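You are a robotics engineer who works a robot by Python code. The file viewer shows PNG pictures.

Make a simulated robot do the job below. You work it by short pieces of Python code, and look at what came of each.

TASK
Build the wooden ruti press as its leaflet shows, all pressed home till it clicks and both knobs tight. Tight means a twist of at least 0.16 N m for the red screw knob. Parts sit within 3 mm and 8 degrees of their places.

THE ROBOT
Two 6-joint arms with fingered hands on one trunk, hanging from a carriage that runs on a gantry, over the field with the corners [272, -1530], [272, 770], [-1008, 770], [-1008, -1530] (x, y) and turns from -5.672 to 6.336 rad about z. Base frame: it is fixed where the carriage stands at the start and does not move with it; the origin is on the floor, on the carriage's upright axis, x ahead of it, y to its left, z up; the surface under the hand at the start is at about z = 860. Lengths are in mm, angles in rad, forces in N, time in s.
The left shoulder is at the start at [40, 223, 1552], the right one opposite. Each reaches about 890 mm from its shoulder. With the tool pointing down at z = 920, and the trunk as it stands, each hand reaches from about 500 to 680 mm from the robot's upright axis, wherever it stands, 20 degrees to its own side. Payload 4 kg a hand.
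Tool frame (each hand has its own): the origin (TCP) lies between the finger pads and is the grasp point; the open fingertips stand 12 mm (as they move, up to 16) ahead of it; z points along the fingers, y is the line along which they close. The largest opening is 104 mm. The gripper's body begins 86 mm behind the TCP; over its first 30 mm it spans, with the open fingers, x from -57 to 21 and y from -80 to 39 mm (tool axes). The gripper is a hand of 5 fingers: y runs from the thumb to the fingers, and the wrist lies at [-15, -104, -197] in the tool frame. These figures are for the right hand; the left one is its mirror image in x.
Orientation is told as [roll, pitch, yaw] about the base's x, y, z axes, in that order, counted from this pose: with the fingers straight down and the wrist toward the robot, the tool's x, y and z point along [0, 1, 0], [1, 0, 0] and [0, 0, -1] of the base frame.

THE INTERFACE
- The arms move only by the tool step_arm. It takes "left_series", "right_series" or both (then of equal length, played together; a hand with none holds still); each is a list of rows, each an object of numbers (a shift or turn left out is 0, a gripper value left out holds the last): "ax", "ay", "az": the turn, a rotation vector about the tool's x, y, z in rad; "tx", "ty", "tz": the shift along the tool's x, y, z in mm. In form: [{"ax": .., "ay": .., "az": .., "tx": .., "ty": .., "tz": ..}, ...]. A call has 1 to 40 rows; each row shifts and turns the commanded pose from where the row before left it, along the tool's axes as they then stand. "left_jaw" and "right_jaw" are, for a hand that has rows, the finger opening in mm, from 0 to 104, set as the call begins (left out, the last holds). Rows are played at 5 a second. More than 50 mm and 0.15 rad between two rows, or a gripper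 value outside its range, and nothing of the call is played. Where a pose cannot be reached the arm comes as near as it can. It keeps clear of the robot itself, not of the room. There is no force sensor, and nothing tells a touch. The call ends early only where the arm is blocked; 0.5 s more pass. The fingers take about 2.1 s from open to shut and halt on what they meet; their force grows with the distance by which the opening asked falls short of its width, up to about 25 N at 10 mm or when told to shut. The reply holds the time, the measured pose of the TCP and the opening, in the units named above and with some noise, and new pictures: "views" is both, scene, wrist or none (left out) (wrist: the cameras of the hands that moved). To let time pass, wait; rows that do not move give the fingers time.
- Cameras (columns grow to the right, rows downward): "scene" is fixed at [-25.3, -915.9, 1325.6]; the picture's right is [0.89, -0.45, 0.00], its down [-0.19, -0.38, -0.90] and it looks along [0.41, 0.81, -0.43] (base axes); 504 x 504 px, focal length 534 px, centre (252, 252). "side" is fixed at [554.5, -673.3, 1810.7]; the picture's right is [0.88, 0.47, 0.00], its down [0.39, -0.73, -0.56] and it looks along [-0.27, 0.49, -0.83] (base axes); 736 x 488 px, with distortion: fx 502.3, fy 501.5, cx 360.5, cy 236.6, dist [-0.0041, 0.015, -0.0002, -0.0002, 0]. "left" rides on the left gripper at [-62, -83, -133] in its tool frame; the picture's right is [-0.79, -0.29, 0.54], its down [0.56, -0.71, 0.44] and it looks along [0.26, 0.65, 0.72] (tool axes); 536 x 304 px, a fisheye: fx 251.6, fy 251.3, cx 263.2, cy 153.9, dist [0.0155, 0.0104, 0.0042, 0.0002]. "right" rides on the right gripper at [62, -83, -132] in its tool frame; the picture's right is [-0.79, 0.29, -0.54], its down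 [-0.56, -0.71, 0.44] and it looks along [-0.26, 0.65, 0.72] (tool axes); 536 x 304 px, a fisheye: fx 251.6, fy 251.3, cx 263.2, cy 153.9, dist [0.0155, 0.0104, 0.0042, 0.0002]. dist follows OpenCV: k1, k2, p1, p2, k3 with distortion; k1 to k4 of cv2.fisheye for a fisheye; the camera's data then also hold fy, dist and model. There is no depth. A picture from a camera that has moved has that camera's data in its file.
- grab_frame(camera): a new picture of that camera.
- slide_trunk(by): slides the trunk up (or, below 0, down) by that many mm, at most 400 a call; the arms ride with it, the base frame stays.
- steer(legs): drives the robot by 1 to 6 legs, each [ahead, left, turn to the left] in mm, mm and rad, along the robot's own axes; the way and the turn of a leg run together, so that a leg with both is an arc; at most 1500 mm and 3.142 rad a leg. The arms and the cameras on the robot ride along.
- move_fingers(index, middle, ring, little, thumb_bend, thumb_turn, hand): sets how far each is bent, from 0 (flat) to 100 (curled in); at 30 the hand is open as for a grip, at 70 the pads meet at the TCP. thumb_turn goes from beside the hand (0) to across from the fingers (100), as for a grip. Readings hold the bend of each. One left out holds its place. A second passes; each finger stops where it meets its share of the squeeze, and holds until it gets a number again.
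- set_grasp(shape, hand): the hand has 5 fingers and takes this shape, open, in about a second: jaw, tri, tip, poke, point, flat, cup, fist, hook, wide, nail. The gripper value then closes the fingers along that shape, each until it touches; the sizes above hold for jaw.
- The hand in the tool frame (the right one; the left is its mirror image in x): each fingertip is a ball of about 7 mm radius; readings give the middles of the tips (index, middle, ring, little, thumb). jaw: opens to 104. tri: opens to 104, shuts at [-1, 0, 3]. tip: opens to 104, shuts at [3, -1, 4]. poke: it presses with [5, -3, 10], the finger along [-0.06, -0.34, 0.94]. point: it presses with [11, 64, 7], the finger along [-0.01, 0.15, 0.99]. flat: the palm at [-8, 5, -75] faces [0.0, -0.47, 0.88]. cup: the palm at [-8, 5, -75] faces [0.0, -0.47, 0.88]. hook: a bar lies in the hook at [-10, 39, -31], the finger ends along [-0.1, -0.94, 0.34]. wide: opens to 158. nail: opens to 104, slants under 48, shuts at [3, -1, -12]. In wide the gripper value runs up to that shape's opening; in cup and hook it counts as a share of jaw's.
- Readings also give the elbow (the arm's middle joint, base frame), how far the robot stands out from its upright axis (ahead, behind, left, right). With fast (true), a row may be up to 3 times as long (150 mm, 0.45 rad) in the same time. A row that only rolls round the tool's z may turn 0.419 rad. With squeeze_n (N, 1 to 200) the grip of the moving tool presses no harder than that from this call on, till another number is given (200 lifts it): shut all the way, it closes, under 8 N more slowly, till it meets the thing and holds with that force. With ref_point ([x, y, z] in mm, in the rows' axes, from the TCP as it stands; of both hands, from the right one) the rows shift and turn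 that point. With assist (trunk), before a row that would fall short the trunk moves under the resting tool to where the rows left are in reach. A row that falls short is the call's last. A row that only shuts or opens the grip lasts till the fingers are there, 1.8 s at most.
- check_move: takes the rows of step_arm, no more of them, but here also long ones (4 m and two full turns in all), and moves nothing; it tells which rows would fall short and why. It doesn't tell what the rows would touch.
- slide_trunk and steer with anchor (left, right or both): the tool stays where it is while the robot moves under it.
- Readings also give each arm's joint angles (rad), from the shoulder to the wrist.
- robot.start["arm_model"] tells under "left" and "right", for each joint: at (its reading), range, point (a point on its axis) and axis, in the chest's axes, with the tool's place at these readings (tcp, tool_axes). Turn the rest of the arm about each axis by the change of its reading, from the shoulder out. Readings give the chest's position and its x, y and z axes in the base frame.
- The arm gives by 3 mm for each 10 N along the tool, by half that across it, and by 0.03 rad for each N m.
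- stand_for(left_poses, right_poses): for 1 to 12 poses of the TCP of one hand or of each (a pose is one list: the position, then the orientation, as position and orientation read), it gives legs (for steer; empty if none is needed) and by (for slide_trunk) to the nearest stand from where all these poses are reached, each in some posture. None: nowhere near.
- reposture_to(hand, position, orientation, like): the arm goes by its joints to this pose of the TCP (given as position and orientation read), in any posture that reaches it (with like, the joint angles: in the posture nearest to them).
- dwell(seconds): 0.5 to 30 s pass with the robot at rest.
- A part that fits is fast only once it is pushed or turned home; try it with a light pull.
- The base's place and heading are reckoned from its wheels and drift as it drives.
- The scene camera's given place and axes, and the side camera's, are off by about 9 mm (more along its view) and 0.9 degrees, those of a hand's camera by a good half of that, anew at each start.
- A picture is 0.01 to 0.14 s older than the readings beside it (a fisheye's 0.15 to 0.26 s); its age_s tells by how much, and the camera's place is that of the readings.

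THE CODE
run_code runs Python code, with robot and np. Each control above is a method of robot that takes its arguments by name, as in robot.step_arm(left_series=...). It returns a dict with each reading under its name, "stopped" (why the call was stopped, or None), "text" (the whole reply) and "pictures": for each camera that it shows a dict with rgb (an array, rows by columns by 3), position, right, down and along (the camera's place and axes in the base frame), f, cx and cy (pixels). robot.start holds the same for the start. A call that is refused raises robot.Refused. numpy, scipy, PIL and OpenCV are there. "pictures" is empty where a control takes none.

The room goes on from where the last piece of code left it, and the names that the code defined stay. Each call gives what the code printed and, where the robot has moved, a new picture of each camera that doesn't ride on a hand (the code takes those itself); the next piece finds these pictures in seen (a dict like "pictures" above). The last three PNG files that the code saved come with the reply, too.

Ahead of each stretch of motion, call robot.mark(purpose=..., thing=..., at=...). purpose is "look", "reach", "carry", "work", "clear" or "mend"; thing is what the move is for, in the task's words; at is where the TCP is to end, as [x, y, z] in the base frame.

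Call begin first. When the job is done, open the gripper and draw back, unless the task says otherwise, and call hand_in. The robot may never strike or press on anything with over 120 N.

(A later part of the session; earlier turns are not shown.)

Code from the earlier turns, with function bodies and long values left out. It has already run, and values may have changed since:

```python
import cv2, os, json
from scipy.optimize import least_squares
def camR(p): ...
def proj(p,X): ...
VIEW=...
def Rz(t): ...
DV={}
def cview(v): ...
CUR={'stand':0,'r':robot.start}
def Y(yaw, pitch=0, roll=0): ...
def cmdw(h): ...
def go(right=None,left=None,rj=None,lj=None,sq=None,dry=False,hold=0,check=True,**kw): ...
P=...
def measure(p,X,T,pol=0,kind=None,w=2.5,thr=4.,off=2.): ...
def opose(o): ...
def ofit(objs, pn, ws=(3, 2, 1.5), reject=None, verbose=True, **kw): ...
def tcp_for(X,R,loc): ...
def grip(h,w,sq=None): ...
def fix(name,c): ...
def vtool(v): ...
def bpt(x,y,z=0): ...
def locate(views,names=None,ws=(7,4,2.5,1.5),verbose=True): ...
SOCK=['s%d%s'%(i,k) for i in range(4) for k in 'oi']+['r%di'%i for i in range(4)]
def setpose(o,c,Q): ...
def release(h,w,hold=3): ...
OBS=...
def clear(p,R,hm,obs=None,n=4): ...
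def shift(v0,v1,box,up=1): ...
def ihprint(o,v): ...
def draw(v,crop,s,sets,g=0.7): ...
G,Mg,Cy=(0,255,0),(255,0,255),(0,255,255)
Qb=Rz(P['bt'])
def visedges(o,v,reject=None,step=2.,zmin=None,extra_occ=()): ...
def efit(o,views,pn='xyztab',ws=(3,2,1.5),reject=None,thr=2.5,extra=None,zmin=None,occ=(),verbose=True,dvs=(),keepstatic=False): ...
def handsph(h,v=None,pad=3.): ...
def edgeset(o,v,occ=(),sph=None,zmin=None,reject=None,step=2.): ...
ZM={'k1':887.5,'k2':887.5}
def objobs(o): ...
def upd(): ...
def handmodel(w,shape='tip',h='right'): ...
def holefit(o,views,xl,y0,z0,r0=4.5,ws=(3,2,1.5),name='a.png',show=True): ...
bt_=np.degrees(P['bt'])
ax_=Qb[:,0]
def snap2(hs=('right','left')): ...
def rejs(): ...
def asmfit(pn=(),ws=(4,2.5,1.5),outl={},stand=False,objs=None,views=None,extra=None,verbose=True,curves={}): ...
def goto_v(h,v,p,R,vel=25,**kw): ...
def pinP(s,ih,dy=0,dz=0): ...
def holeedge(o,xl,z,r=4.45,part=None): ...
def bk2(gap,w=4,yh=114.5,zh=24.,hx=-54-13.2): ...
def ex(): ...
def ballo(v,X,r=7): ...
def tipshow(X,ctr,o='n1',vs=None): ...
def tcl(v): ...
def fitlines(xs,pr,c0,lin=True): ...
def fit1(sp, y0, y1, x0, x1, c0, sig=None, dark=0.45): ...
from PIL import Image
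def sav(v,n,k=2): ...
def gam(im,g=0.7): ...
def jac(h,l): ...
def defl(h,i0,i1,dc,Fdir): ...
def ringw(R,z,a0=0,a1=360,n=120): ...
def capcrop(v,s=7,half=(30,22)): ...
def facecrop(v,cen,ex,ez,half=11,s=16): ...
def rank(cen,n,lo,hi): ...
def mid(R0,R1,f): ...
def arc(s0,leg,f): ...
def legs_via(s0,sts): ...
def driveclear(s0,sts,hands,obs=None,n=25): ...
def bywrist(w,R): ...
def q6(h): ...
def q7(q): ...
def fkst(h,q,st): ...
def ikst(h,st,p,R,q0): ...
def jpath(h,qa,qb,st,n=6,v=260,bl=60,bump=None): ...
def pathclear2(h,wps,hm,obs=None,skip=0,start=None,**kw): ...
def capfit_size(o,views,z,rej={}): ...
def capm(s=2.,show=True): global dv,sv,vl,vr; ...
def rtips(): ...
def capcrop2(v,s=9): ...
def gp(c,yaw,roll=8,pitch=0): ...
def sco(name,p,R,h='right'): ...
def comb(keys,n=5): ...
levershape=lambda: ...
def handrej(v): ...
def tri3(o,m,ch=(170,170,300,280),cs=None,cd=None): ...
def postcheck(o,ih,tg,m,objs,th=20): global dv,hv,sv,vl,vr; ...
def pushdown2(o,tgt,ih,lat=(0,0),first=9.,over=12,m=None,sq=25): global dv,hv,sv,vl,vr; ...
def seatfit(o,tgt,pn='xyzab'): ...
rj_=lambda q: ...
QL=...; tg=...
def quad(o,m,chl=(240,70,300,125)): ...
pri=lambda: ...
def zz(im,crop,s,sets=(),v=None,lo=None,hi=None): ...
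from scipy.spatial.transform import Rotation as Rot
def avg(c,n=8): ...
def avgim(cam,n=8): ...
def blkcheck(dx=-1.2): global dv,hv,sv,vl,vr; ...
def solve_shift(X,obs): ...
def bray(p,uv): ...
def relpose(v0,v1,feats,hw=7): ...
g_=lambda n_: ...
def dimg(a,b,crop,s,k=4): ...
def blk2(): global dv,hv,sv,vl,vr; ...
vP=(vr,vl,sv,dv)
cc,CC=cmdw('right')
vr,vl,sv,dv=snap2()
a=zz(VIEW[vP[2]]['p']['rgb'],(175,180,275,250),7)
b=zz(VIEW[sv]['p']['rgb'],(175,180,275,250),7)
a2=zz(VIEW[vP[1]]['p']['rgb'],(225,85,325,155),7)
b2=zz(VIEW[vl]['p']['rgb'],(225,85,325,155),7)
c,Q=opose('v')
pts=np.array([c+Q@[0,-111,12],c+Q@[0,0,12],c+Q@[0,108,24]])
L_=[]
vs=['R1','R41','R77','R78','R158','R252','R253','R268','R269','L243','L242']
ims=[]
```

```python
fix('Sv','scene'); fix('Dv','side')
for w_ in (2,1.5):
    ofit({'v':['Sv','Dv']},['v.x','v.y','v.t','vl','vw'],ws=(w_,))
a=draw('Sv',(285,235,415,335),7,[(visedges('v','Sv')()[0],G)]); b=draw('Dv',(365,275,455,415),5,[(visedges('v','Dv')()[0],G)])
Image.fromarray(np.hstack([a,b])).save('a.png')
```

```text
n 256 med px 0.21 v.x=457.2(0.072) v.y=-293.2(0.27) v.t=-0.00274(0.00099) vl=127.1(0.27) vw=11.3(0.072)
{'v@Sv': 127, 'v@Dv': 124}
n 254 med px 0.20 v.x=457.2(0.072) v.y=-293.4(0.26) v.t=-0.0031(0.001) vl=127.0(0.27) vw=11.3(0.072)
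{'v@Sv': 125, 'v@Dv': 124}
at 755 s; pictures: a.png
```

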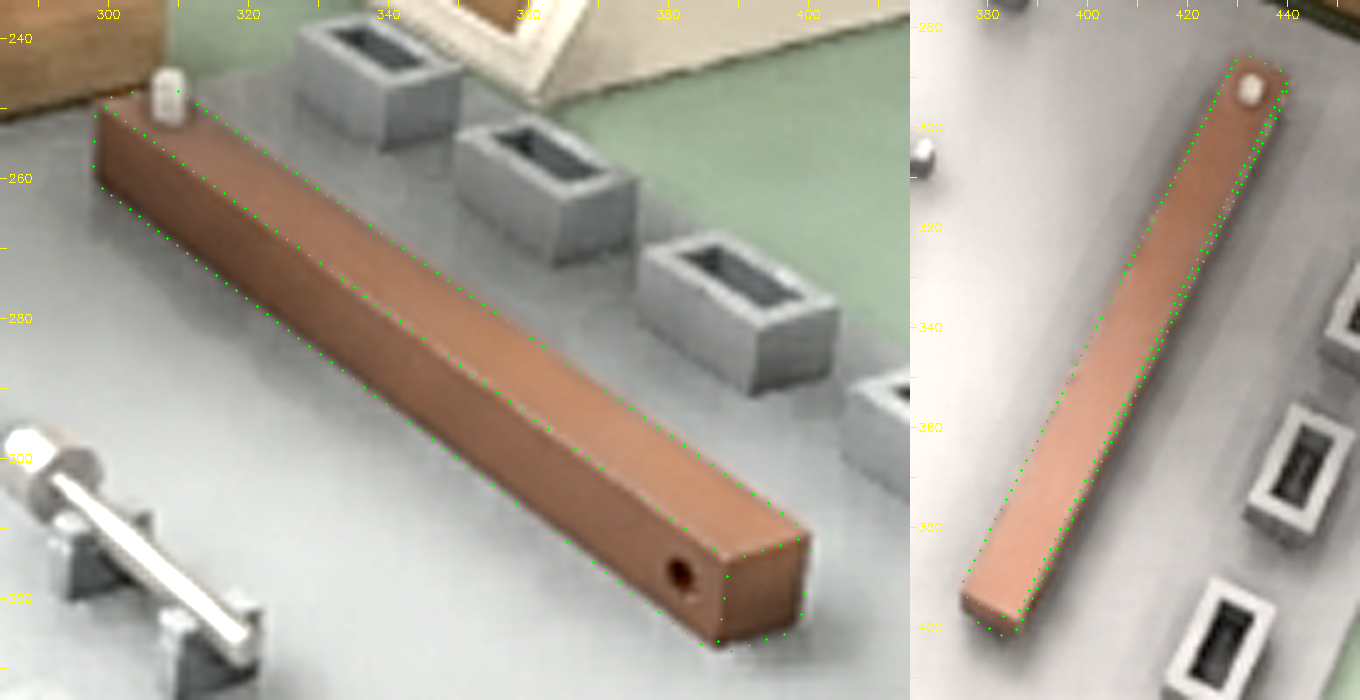

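```python
for k in ('R254','R256','R262','R264','R269','R270'):
    if k in VIEW: print(k,np.array(VIEW[k]['tips']).round(1).tolist())
print(CUR['r']['right_fingertips'])
```

```text
R254 [[6.1, 10.7, 3.9], [-9.9, 12.9, 3.9], [-26.8, -5.0, -64.7], [-43.1, -7.8, -70.1], [0.1, -16.1, 3.2]]
R256 [[6.1, 10.7, 3.9], [-9.9, 12.9, 3.9], [-26.8, -5.0, -64.7], [-43.1, -7.8, -70.1], [0.1, -16.1, 3.2]]
R262 [[6.4, 13.2, 4.3], [-10.0, 12.5, 4.2], [-27.3, -5.3, -65.6], [-42.9, -8.5, -70.2], [-0.7, -15.1, 2.6]]
R264 [[6.4, 13.2, 4.3], [-10.0, 12.5, 4.2], [-27.3, -5.3, -65.6], [-42.9, -8.5, -70.2], [-0.7, -15.1, 2.6]]
R269 [[9.3, 34.5, 3.8], [-10.1, 34.9, 4.5], [-25.9, -7.3, -55.8], [-42.2, -9.8, -62.6], [0.2, -35.0, 2.7]]
R270 [[7.3, 23.9, 3.8], [-10.0, 24.1, 4.0], [-27.2, -5.0, -65.9], [-43.1, -6.8, -70.5], [0.3, -26.8, 3.3]]
[[8.3, 22.0, 3.8], [-10.2, 21.9, 3.3], [-27.2, -5.0, -65.9], [-43.1, -6.8, -70.5], [0.4, -27.6, 2.3]]
at 755 s; pictures: none, as the robot has not moved
```

```python
cc,CC=cmdw('right'); setpose('g',tg,QL); upd(); ASM=['L','Bs','k1','k2','o1','o2','g']; ZM['g']=tg[2]+0.4
OBS['lever']=objobs('v')
c,Q=opose('v'); Rl=Y(np.degrees(P['v.t']),0,4); gl_=c+Q@[0,3,14]; Tl=tcp_for(gl_,Rl,[-1,-2.3,4]); print(Tl)
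low=cc+[0,0,-5.5]
wr=[(low+[0,0,30],CC,90,15),(np.array([418,-10,1006.]),CC,200,30),(np.array([440,-150,1012.]),Rl,240,50),(Tl+[0,12,75],Rl,200,25),(Tl+[0,0,45],Rl,90)]
print(pathclear2('right',wr,handmodel(54,'tri'),start=(low,CC)))
robot.mark(purpose='clear',thing='yellow block',at=[float(x) for x in low+[0,0,30]])
go(right=[(low,CC,15)])
r_=release('right',54,hold=2)
robot.mark(purpose='reach',thing='lever',at=[float(x) for x in Tl])
go(right=wr)
vr,vl,sv,dv=snap2(); sav(vr,'a.png',2)
```

```text
[ 459.462 -289.734  885.36 ]
{'lid': (4.5, 0), 'g': (6.7, 0), 'o1': (29.7, 30), 'o2': (31.4, 29), 'lever': (33.5, 79)}
r t=755.6 pos [414.1  34.1 935.4] err [ 2.  -0.6 -0.3] roterr [-0.08 -0.09 -0.09] w 30.3 chest 1580
r t=757.4 pos [414.1  34.3 935.3] err [ 2.  -0.4 -1.2] roterr [-0.09  0.08 -0.15] w 53.8 chest 1580
r t=760.7 pos [ 459.8 -289.9  931.8] err [ 0.3 -0.1  1.4] roterr [-0.1   0.06  0.22] w 53.7 chest 1580
at 761 s; pictures: scene, side, a.png
```

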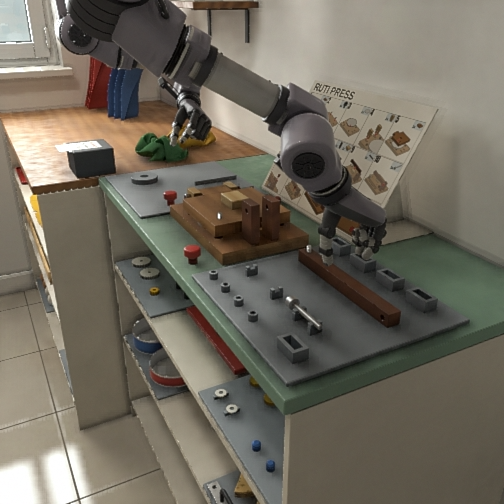

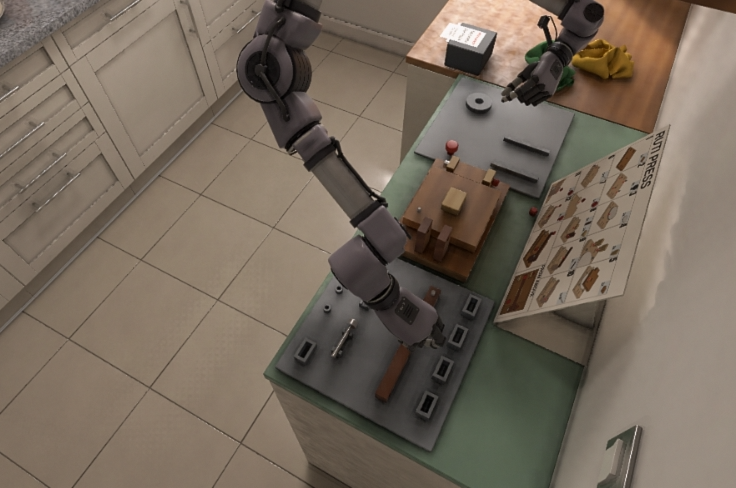

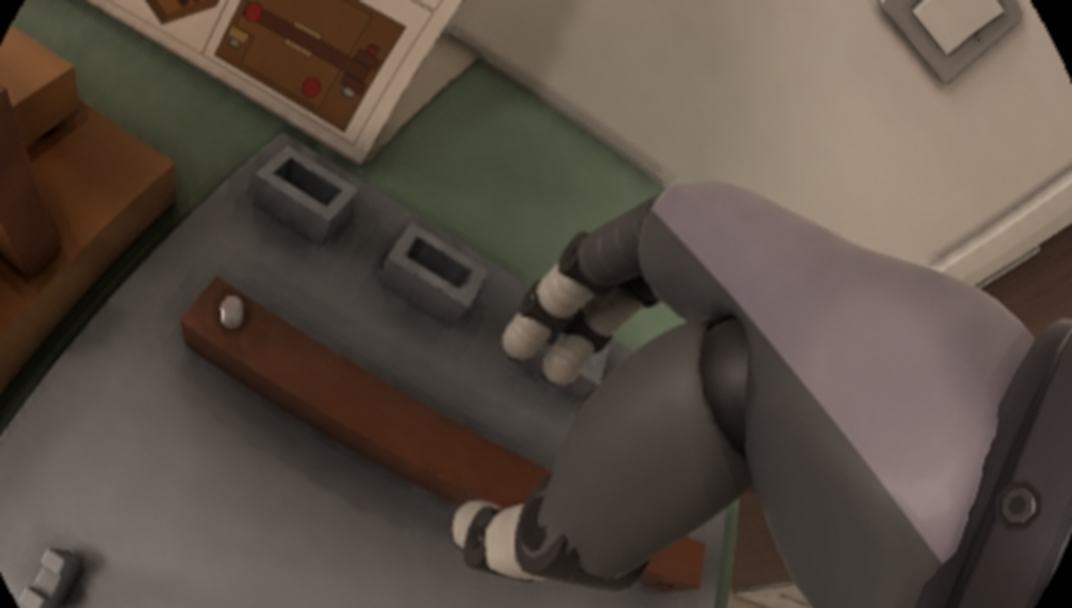

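```python
old={k:P[k] for k in P if k[:2] in('L.','g.') or k[:3] in('Bs.','o1.','o2.')}
asmfit(['v.x','v.y','v.t','vl','vw'],ws=(4,2.5,1.5),objs=ASM+['v'],views=[vr,sv,dv,'Sv','Dv'])
a=draw(vr,(0,0,380,304),4,[(visedges(o_,vr)()[0],G) for o_ in ('v','Bs','L','o2')]); Image.fromarray(a).save('a.png')
b=draw(sv,(160,170,315,270),9,[(visedges(o_,sv)()[0],G) for o_ in ASM]); Image.fromarray(b).save('b.png')
```

```text
n 2831 med px 0.39 v.x=457.4(0.051) v.y=-293.1(0.1) v.t=-0.00604(0.00044) vl=127.0(30) vw=11.3(30)
{'L@R279': 46, 'Bs@R279': 139, 'o2@R279': 21, 'v@R279': 254, 'L@S279': 139, 'Bs@S279': 157, 'k1@S279': 8, 'k2@S279': 11, 'o1@S279': 52, 'o2@S279': 46, 'g@S279': 22, 'v@S279': 172, 'L@D279': 189, 'Bs@D279': 212, 'k1@D279': 14, 'k2@D279': 12, 'o1@D279': 33, 'o2@D279': 36, 'g@D279': 30, 'v@D279': 101, 'L@Sv': 110, 'Bs@Sv': 158, 'k1@Sv': 7, 'k2@Sv': 11, 'o1@Sv': 42, 'o2@Sv': 57, 'g@Sv': 20, 'v@Sv': 173, 'L@Dv': 126, 'Bs@Dv': 220, 'k1@Dv': 14, 'k2@Dv': 10, 'o1@Dv': 28, 'o2@Dv': 33, 'g@Dv': 15, 'v@Dv': 102} {'R279': [1.0, 1.4, -5.0]}
at 761 s; pictures: a.png, b.png
```

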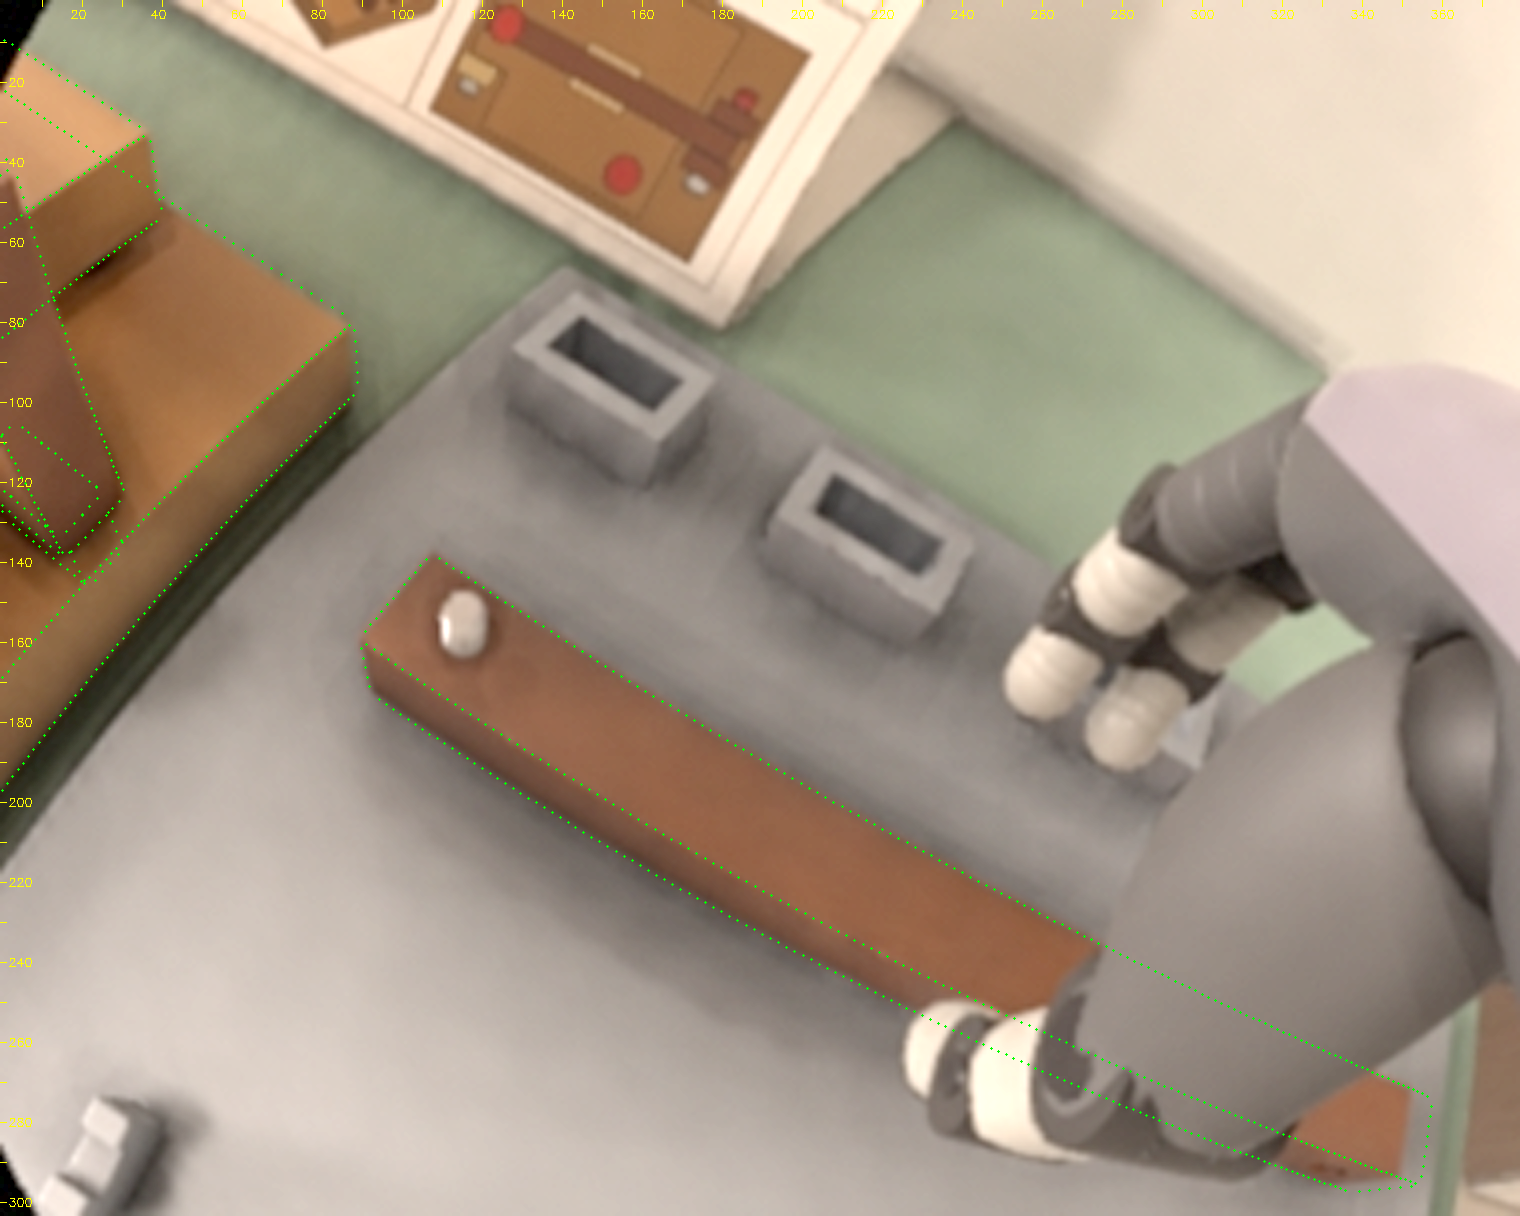

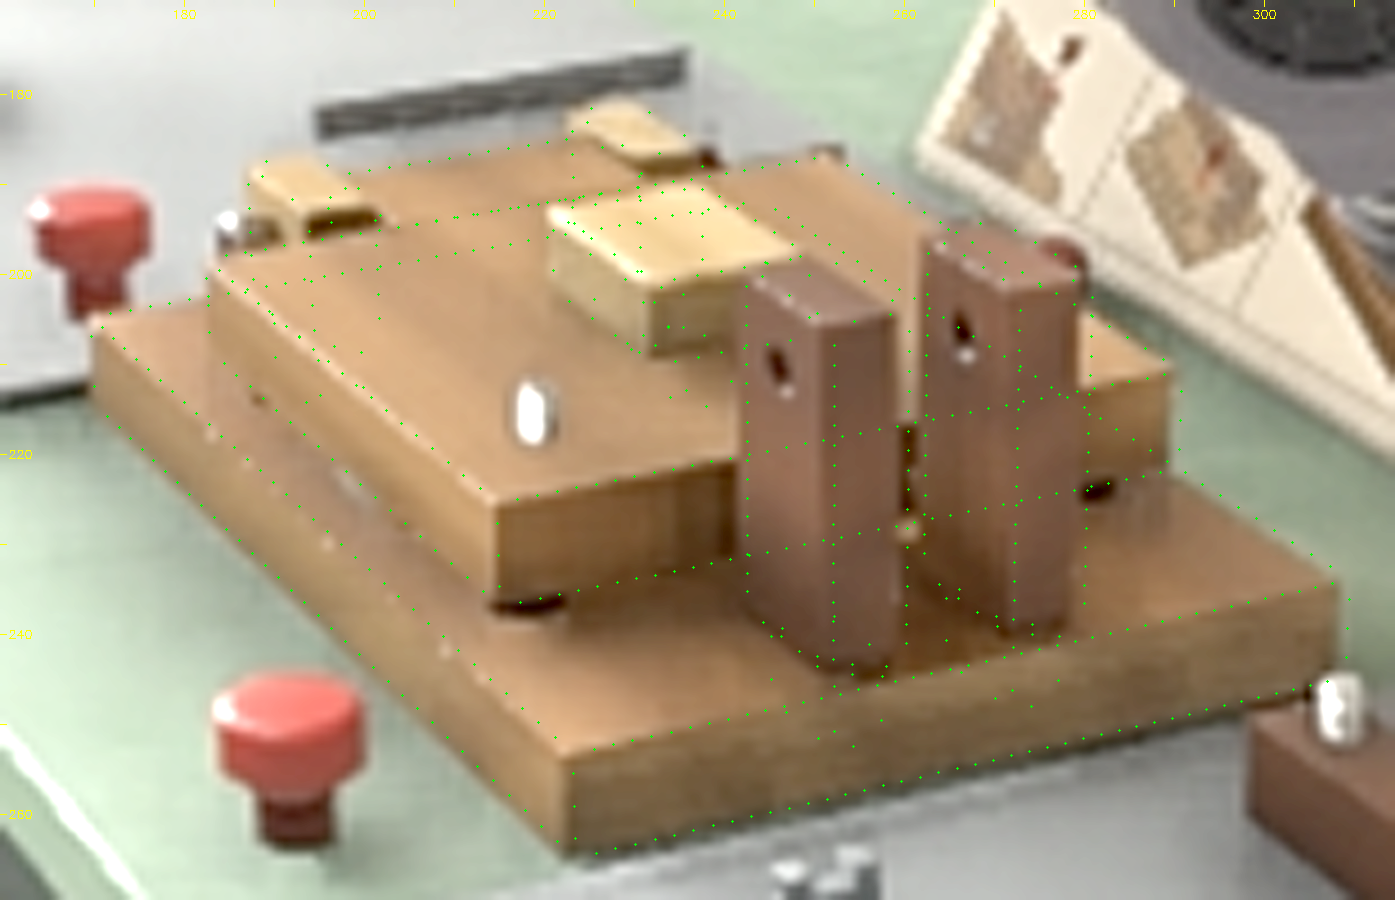

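```python
print(SOCK)
DV[vr]=np.zeros(6)
locate([vr],SOCK); print(DV[vr].round(3))
a=draw(vr,(0,0,380,304),4,[(visedges(o_,vr)()[0],G) for o_ in ('v','Bs','L','o2')]); Image.fromarray(a).save('a.png')
```

```text
['s0o', 's0i', 's1o', 's1i', 's2o', 's2i', 's3o', 's3i', 'r0i', 'r1i', 'r2i', 'r3i']
n 317 med px 0.12 
stand 16 [0.93 0.57] -0.059
R279 {'s0o': 16, 's0i': 16, 's1o': 15, 's1i': 16} [-0.78 -0.06 -1.15] [-0.02  0.09  0.  ]
[-0.779 -0.057 -1.154 -0.     0.002  0.   ]
at 761 s; pictures: a.png
```

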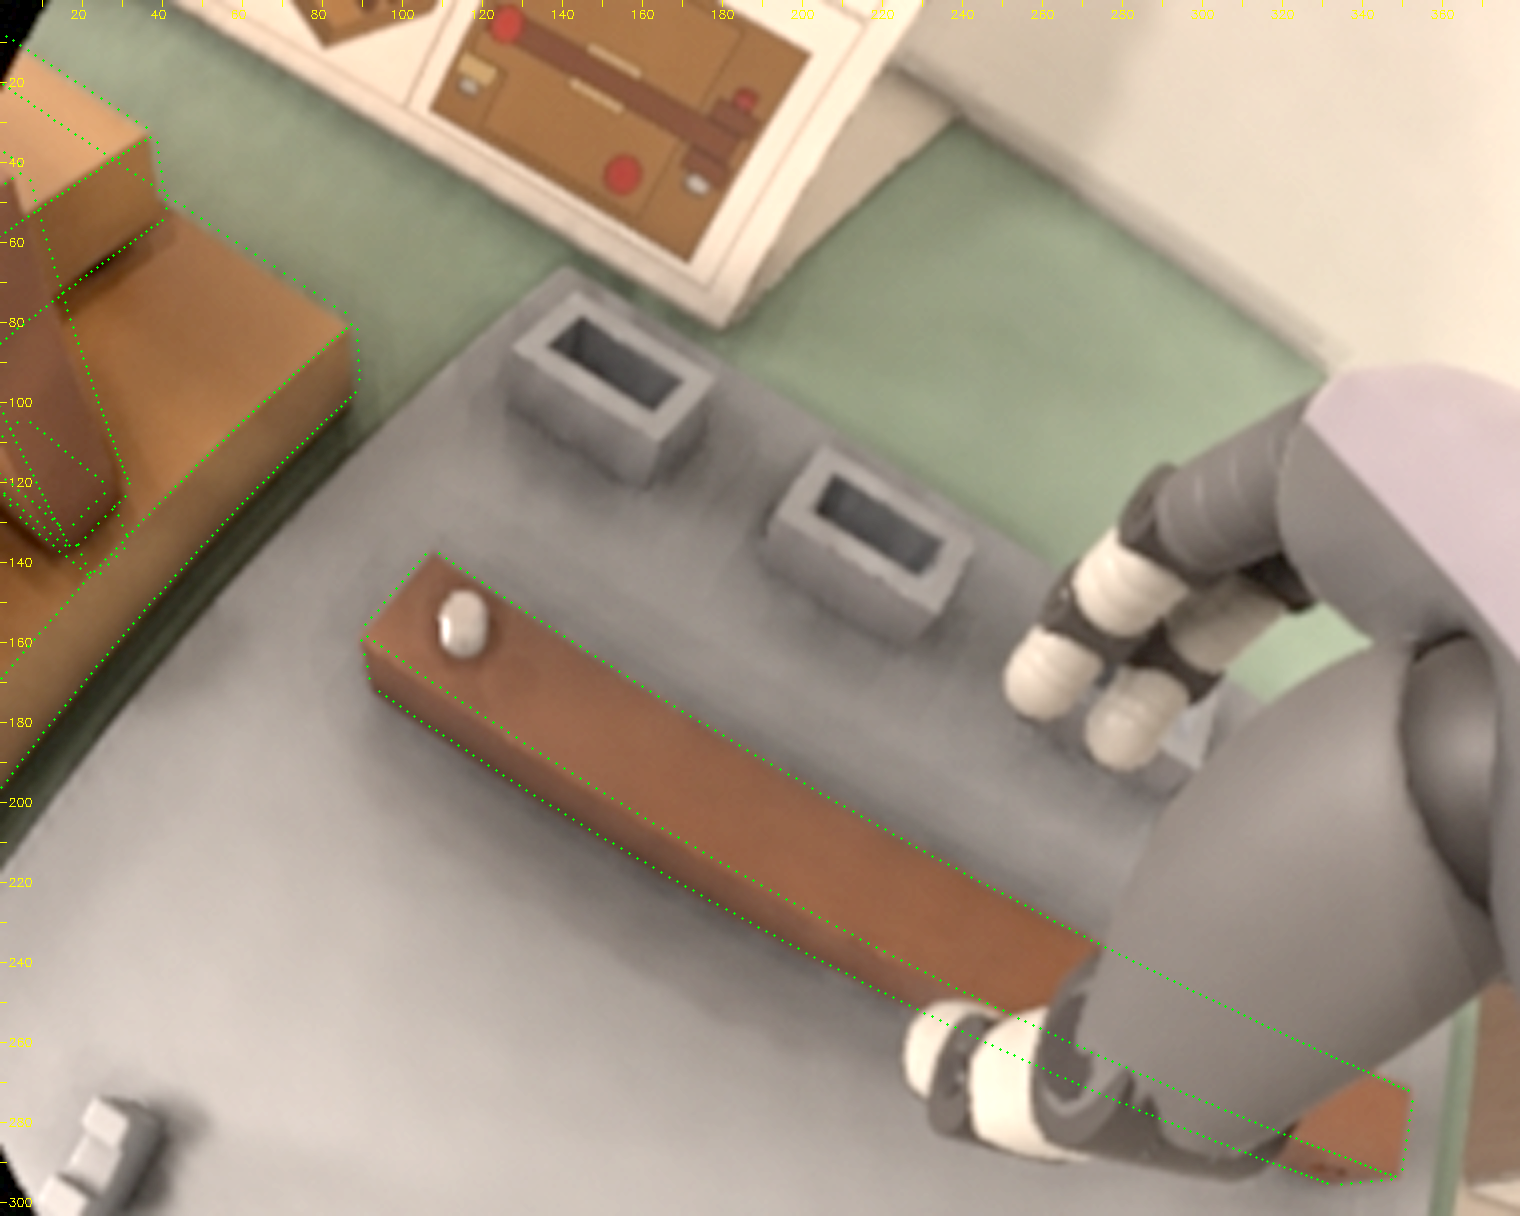

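```python
def groupfit(objs,views,dvs=(),ws=(2.5,1.5),verbose=True,more=()):
    # rigid shift/turn of all objs about the base centre
    b0=np.array([P['Bs.x'],P['Bs.y']]); st={o:np.array([P[o+'.'+k] for k in 'xyt']) for o in objs}
    def app(x):
        Rz=np.array([[np.cos(x[2]),-np.sin(x[2])],[np.sin(x[2]),np.cos(x[2])]])
        for o in objs:
            xy=b0+x[:2]+Rz@(st[o][:2]-b0); P[o+'.x'],P[o+'.y'],P[o+'.t']=float(xy[0]),float(xy[1]),float(st[o][2]+x[2])
    x=np.zeros(3)
    for w in ws:
        S_=[handsph(h,v_,pad=2.) for h,v_ in (('right',vr),('left',vl))]; sph=(np.vstack([s[0] for s in S_]),np.r_[S_[0][1],S_[1][1]]); D_=[]; rj=rejs()
        for v in views:
            for o in objs:
                if o not in ASM: continue
                fn=edgeset(o,v,ASM+list(more),None if v in rj else sph,ZM.get(o),rj.get(v))
                if fn is None or len(fn()[0])==0: continue
                ok,e,n=measure(cview(v),*fn(),0,None,w,2.5)
                if ok.sum()>=4: D_.append((v,fn,ok,e[ok],n[ok]))
        def res(x):
            app(x); d=np.concatenate([((proj(cview(v),fn()[0][ok])-e)*n).sum(1) for v,fn,ok,e,n in D_])/0.45; return np.sign(d)*1.5*np.sqrt(np.log1p((d/1.5)**2))
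        s=least_squares(res,x,x_scale=[1,1,0.01]); x=s.x; app(x)
    if verbose: print(views,'shift',x[:2].round(2),'turn',round(x[2],4),'med',round(float(np.median(np.abs(s.fun))*0.45),2))
    return x,app
ALLA=['Bs','L','k1','k2','o1','o2','g','n1','c2']
for vs_ in ([sv],[dv],[vr],[vl],['S270'],['D270'],['S266'],['D266']):
    try: x,app=groupfit(ALLA,vs_); app(np.zeros(3))
    except Exception as e_: print(vs_,e_)
print('scene shift base',shift('S270',sv,(215,245,235,268)),'posts',shift('S270',sv,(238,222,284,246)),'side',shift('D270',dv,(384,232,440,270)))
```

```text
['S279'] shift [-1.83  0.26] turn -0.004 med 0.22
['D279'] shift [-1.78  0.49] turn -0.0022 med 0.32
['R279'] shift [-2.04 -0.15] turn -0.0014 med 0.24
['L279'] shift [-1.56 -2.8 ] turn -0.0024 med 0.25
['S270'] shift [-2.03  0.03] turn -0.0038 med 0.21
['D270'] shift [-1.81  0.09] turn -0.0024 med 0.29
['S266'] shift [-1.69  0.33] turn -0.0012 med 0.2
['D266'] shift [-1.37  0.13] turn 0.0011 med 0.26
scene shift base [ 0.03 -0.11  0.68 10.95] posts [0.04 0.02 0.93 1.03] side [ 0.16 -0.03  0.59  8.25]
at 761 s; pictures: none, as the robot has not moved
```

```python
print(P['bx'],P['by'],P['bt'],P['Bs.x'],P['Bs.y'],P['Bs.t'],ax_,bt_)
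def syncbase():
    global Qb,ax_,bt_
    P['bx'],P['by'],P['bt']=P['Bs.x'],P['Bs.y'],P['Bs.t']; Qb=Rz(P['bt']); ax_=Qb[:,0].copy(); bt_=P['bt']; upd()
x,app=groupfit(ALLA,[sv,dv,vr]); syncbase()
for o_ in ('L','g','o1','o2','k1','k2'):
    c0=opose(o_)[0]; keep={k:P[o_+'.'+k] for k in 'xyztab'}
    asmfit([o_+'.'+k for k in ('xyt' if o_ in 'Lg' else 'xy')],ws=(2,1.5),views=[sv,dv,'Sv','Dv'],verbose=False); print(o_,'model',((c0-bpt(0,0,0))@Qb).round(2),'fit',((opose(o_)[0]-bpt(0,0,0))@Qb).round(2),round(P[o_+'.t']-P['bt'],4))
    for k in keep: P[o_+'.'+k]=keep[k]
ims=[]
for v_ in ('S279','R78','R269','L243'):
    pass
P['vw']=11.8
DVs={v_:DV.get(v_,np.zeros(6)).copy() for v_ in ('R269','R78','L243','R268')}
print([ (k,P[k]) for k in P if k[0]=='o' and '.' not in k])
```

```text
411.0348976921121 31.021980244035387 0.011432416071220341 411.0348976921121 31.021980244035387 0.011432416071220341 [1.    0.011 0.   ] 0.6550291905184595
['S279', 'D279', 'R279'] shift [-1.82  0.07] turn -0.0037 med 0.27
L model [ 0.43 -0.04 31.83] fit [ 0.11  1.36 31.83] 0.0105
g model [ 0.43 -0.04 31.83] fit [ 0.62  1.44 31.83] 0.0193
o1 model [ -22. -115.    0.] fit [ -22.19 -115.      0.  ] 0.0
o2 model [  22. -115.    0.] fit [  21.81 -115.24    0.  ] 0.0
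k1 model [ 45. 115.   0.] fit [ 45.02 114.68   0.  ] 0.0
k2 model [-45. 115.   0.] fit [-45.57 114.5    0.  ] 0.0
[('ow', 8.8), ('ol', 19.8), ('oh', 79.8)]
at 761 s; pictures: none, as the robot has not moved
```

```python
def syncbase():
    global Qb,ax_,bt_
    P['bx'],P['by'],P['bt']=P['Bs.x'],P['Bs.y'],P['Bs.t']; Qb=Rz(P['bt']); ax_=Qb[:,0].copy(); bt_=np.degrees(P['bt']); upd()
syncbase()
rj_=rejs()[vr]
ofit({'v':[vr,'Sv','Dv',sv]},['v.x','v.y','v.t','vl','vw','vh'],ws=(2,1.5),reject={vr:rj_,sv:lambda q:300<q[0]<345 and q[1]<268 and q[0]>318})
keep={k:P[k] for k in ['v.x','v.y','v.z','v.t','v.a','v.b']}; ims=[]
for v_,xl in (('R269',-1),('R268',-1),('R77',-1),('Sv',-1),('L243',1)):
    c,Q=opose('v'); u0=proj(cview(v_),(c+Q@[0,-115,12])[None])[0]
    efit('v',[v_],pn='xy' if v_[0]!='L' else 'yz',ws=(3,2,1.5),reject={v_:lambda q:np.hypot(*(q-u0))>(45 if v_[0]!='S' else 25) or (v_=='L243' and q[1]<255)},verbose=False)
    print(v_,(opose('v')[0]-c).round(2),end=' ')
    ims.append(holefit('v',[v_],xl*P['vw'],-112,12,4.5)[:420,:420]); print('   from end',round(P['hy_']+P['vl'],2))
    P.update(keep)
H_=max(i.shape[0] for i in ims); ims=[np.pad(i,((0,420-i.shape[0]),(0,420-i.shape[1]),(0,0))) for i in ims]+[np.zeros((420,420,3),np.uint8)]
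Image.fromarray(np.vstack([np.hstack(ims[:3]),np.hstack(ims[3:6])])).save('a.png')
```

```text
n 565 med px 0.14 v.x=457.2(0.044) v.y=-293.3(0.088) v.t=-0.00131(0.00041) vl=126.3(0.098) vw=11.7(0.041) vh=24.0(0.12)
{'v@R279': 197, 'v@Sv': 126, 'v@Dv': 123, 'v@S279': 113}
R269 [0.46 0.53 0.  ] n 27 med px 0.16 hy_=-110.8(0.15) hz_=12.4(0.21) hr_=3.55(0.13)
   from end 15.51
R268 [ 0.79 -0.84  0.  ] n 28 med px 0.15 hy_=-112.1(0.17) hz_=12.1(0.25) hr_=3.46(0.14)
   from end 14.22
R77 [0.21 0.05 0.  ] n 30 med px 0.20 hy_=-112.0(0.22) hz_=12.3(0.27) hr_=3.18(0.17)
   from end 14.33
Sv [ 0.04 -0.11  0.  ] n 31 med px 0.08 hy_=-113.2(0.25) hz_=12.6(0.24) hr_=3.86(0.17)
   from end 13.13
L243 [ 0.   26.11 -0.13] n 3 med px 0.00 hy_=-112.0(30) hz_=12.0(30) hr_=4.5(30)
   from end 14.32
at 761 s; pictures: a.png
```

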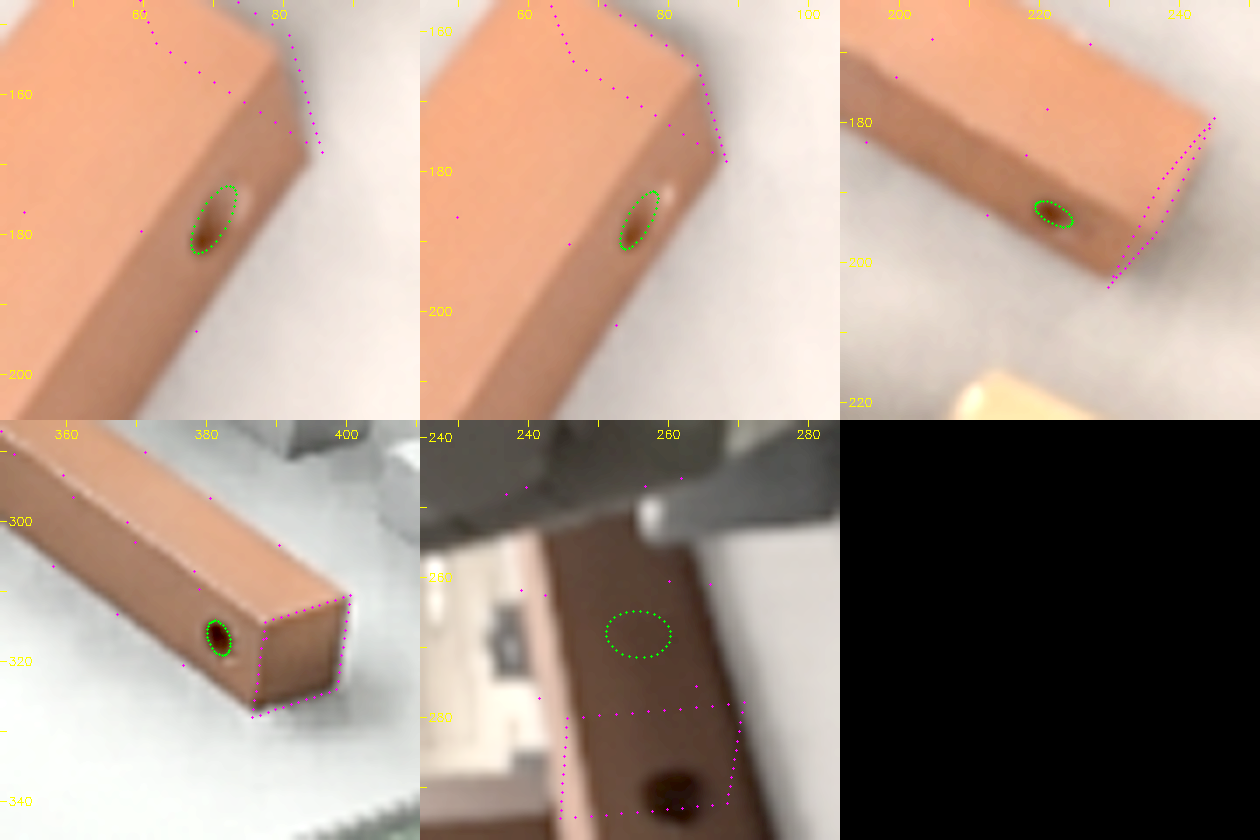

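```python
def unwarp(v,o,xl,yr,zr,s=16,lo=None,hi=None):
    c,Q=opose(o); ys=np.arange(yr[1],yr[0],-1/s); zs=np.arange(zr[1],zr[0],-1/s); Yg,Zg=np.meshgrid(ys,zs)
    X=np.stack([np.full_like(Yg,xl),Yg,Zg],-1)@Q.T+c; u=proj(cview(v),X).astype(np.float32)
    im=cv2.remap(cview(v)['rgb'].astype(np.float32),u[...,0],u[...,1],cv2.INTER_CUBIC); lo=np.percentile(im,0.5) if lo is None else lo; hi=np.percentile(im,80) if hi is None else hi
    im=(np.clip((im-lo)/(hi-lo),0,1)**0.8*255).astype(np.uint8).copy()
    for y in range(int(np.ceil(yr[0]/5)*5),int(yr[1])+1,5):
        x=int((yr[1]-y)*s); cv2.line(im,(x,0),(x,12),(255,255,0),1); cv2.putText(im,str(y),(x-18,26),0,0.4,(255,255,0),1); cv2.circle(im,(x,int((zr[1]-(zr[0]+zr[1])/2)*s)),1,(0,255,0),-1)
    cv2.putText(im,v,(5,im.shape[0]-6),0,0.6,(255,255,0),1); return im
ims=[unwarp(v_,'v',xl*11.7,(-135,-100),(-3,27),13) for v_,xl in (('R269',-1),('R268',-1),('R77',-1),('Sv',-1),('L243',1),('R78',-1))]
Image.fromarray(np.vstack([np.hstack(ims[:3]),np.hstack(ims[3:6])])).save('a.png')
```

```text
at 761 s; pictures: a.png
```

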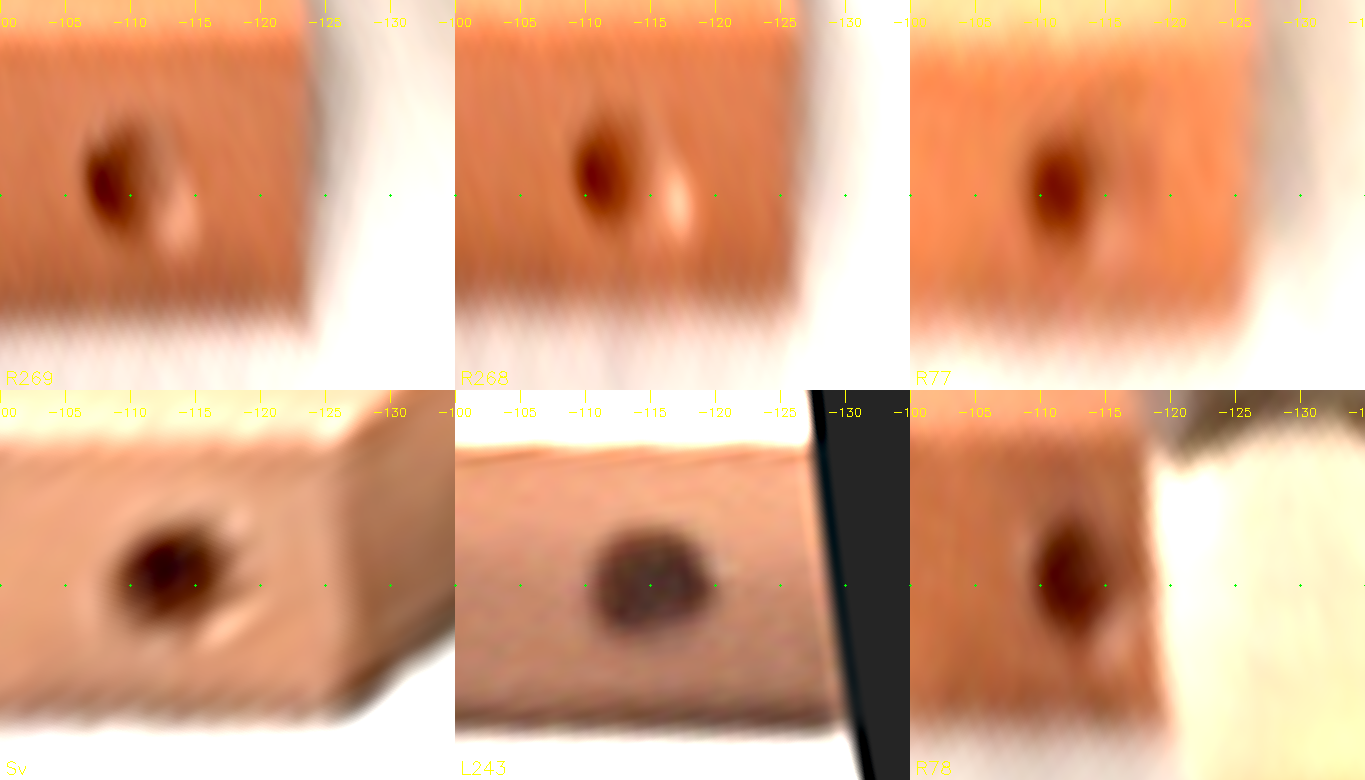

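```python
HY=-113.8
c,Q=opose('v'); Rl=Y(np.degrees(P['v.t']),0,4); gl_=c+Q@[0,3,14.5]; Tl=tcp_for(gl_,Rl,[-1,-2.3,4]); OBS['lever']=objobs('v')
print(Tl,clear(Tl,Rl,handmodel(40,'tri'),n=5),(vtool(vr)[0]-cmdw('right')[0]).round(1))
robot.mark(purpose='reach',thing='lever',at=[float(x) for x in Tl])
goto_v('right',vr,Tl,Rl,vel=70,rj=40)
vr,vl,sv,dv=snap2(); locate([vr],SOCK); pv,Rv=vtool(vr); print('TCP off',(pv-Tl).round(1),np.degrees(Rot.from_matrix(Rv@Rl.T).as_rotvec()).round(2))
a=draw(vr,(0,60,400,304),3,[(visedges('v',vr)()[0],G)]); Image.fromarray(a).save('a.png')
```

```text
[ 459.535 -289.59   885.86 ] {'mat': 5.6, 'lever': 6.2, 'table': 13.6, 'socks': 26.3, 'rests': 68.8} [0.7 0.1 0.8]
r t=762.0 pos [ 460.5 -291.8  884.7] err [ 1.7 -2.1 -0.4] roterr [-0.06 -0.04 -0.12] w 39.4 chest 1580
n 386 med px 0.12 
stand 16 [0.98 0.6 ] -0.071
R280 {'s0o': 16, 's0i': 16, 's1o': 15, 's1i': 16} [-0.01  0.03  1.45] [ 0.04 -0.02 -0.02]
TCP off [ 0.7 -1.3  1.5] [-0.11 -0.07 -0.37]
at 762 s; pictures: scene, side, a.png
```

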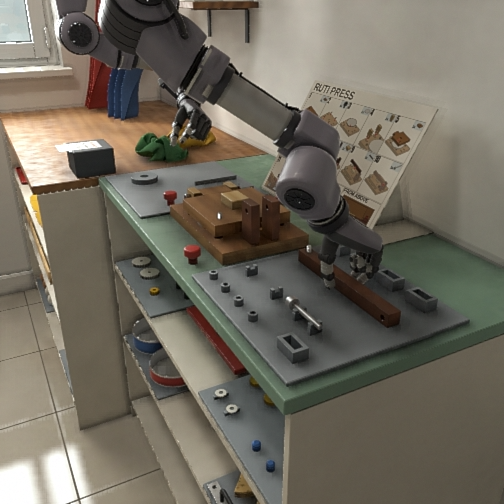

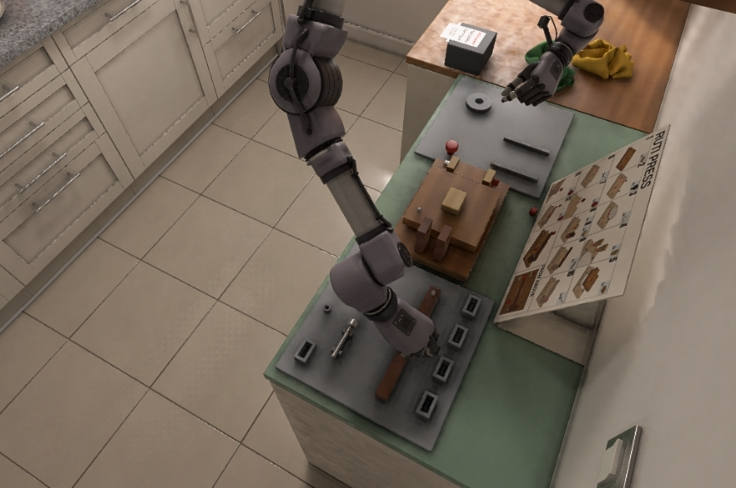

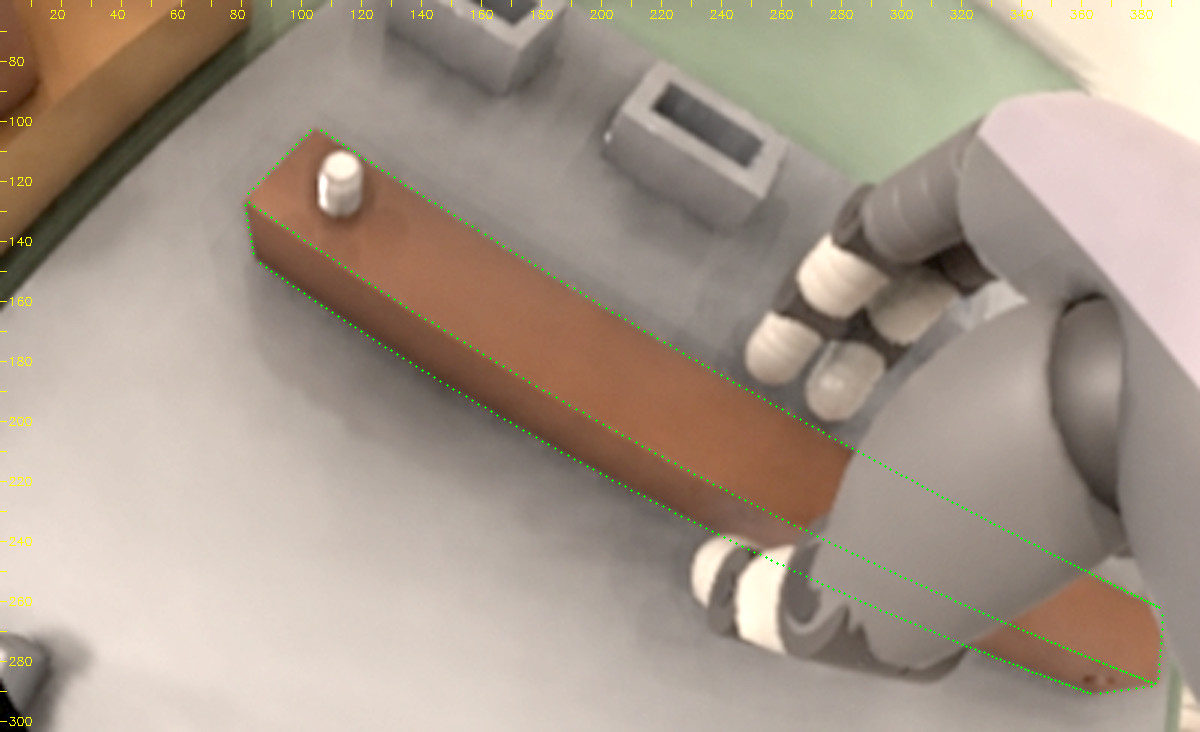

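```python
grip('right',0,15); print(CUR['r']['right_fingertips'])
vr,vl,sv,dv=snap2(); locate([vr],SOCK); hv=vr
def levmask(q):
    # hand in the right camera while it holds the lever
    return cv2.pointPolygonTest(np.array([(247,165),(262,135),(330,90),(540,90),(540,304),(392,304),(388,258),(366,248),(322,276),(320,290),(228,270),(228,232),(270,232),(282,205),(262,200)],np.float32),(float(q[0]),float(q[1])),False)>=0
sm=lambda q:(318<q[0]<350 and q[1]<292)
dm=lambda q:(308<q[1]<362)
def levfit(pn='xyztab',views=None,pri=(1.5,1.5,1.,0.03,0.03,0.02),rej={},ws=(3,2,1.5)):
    e0=np.array([P['v.'+k] for k in 'xyztab']); ex=lambda:(np.array([P['v.'+k] for k in 'xyztab'])-e0)/pri
    asmfit(['v.'+k for k in pn],ws=ws,objs=['v'],views=views,extra=ex)
efit('v',[vr,sv,dv],pn='xytab',reject={vr:levmask,sv:sm,dv:dm})
ihv=ihprint('v',vr)
a=draw(vr,(60,80,400,304),4,[(visedges('v',vr)()[0],G)]); Image.fromarray(a).save('a.png')
```

```text
r t=763.7 pos [ 460.3 -291.7  884.4] err [ 1.5 -2.  -0.7] roterr [-0.17 -0.04 -0.23] w 18.8 chest 1580
[[6.9, 15.7, 3.8], [-9.7, 16.3, 4.3], [-25.8, -6.7, -59.9], [-41.9, -10.3, -65.7], [-0.5, -18.5, 2.2]]
n 375 med px 0.12 
stand 16 [0.91 0.84] -0.116
R281 {'s0o': 15, 's0i': 16, 's1o': 15, 's1i': 15} [ 0.36  0.1  -0.23] [-0.01  0.02 -0.01]
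n 561 med px 0.19 v.x=458.7(0.039) v.y=-293.5(0.081) v.t=-0.0062(0.00052) v.a=0.00038(0.00095) v.b=0.00275(0.0018)
{'R281': 342, 'S281': 121, 'D281': 93} {}
in hand [-4.  -1.3 17.9] pose [ 458.7 -293.5  867.3] [-0.4  0.   0.2]
at 764 s; pictures: scene, side, a.png
```

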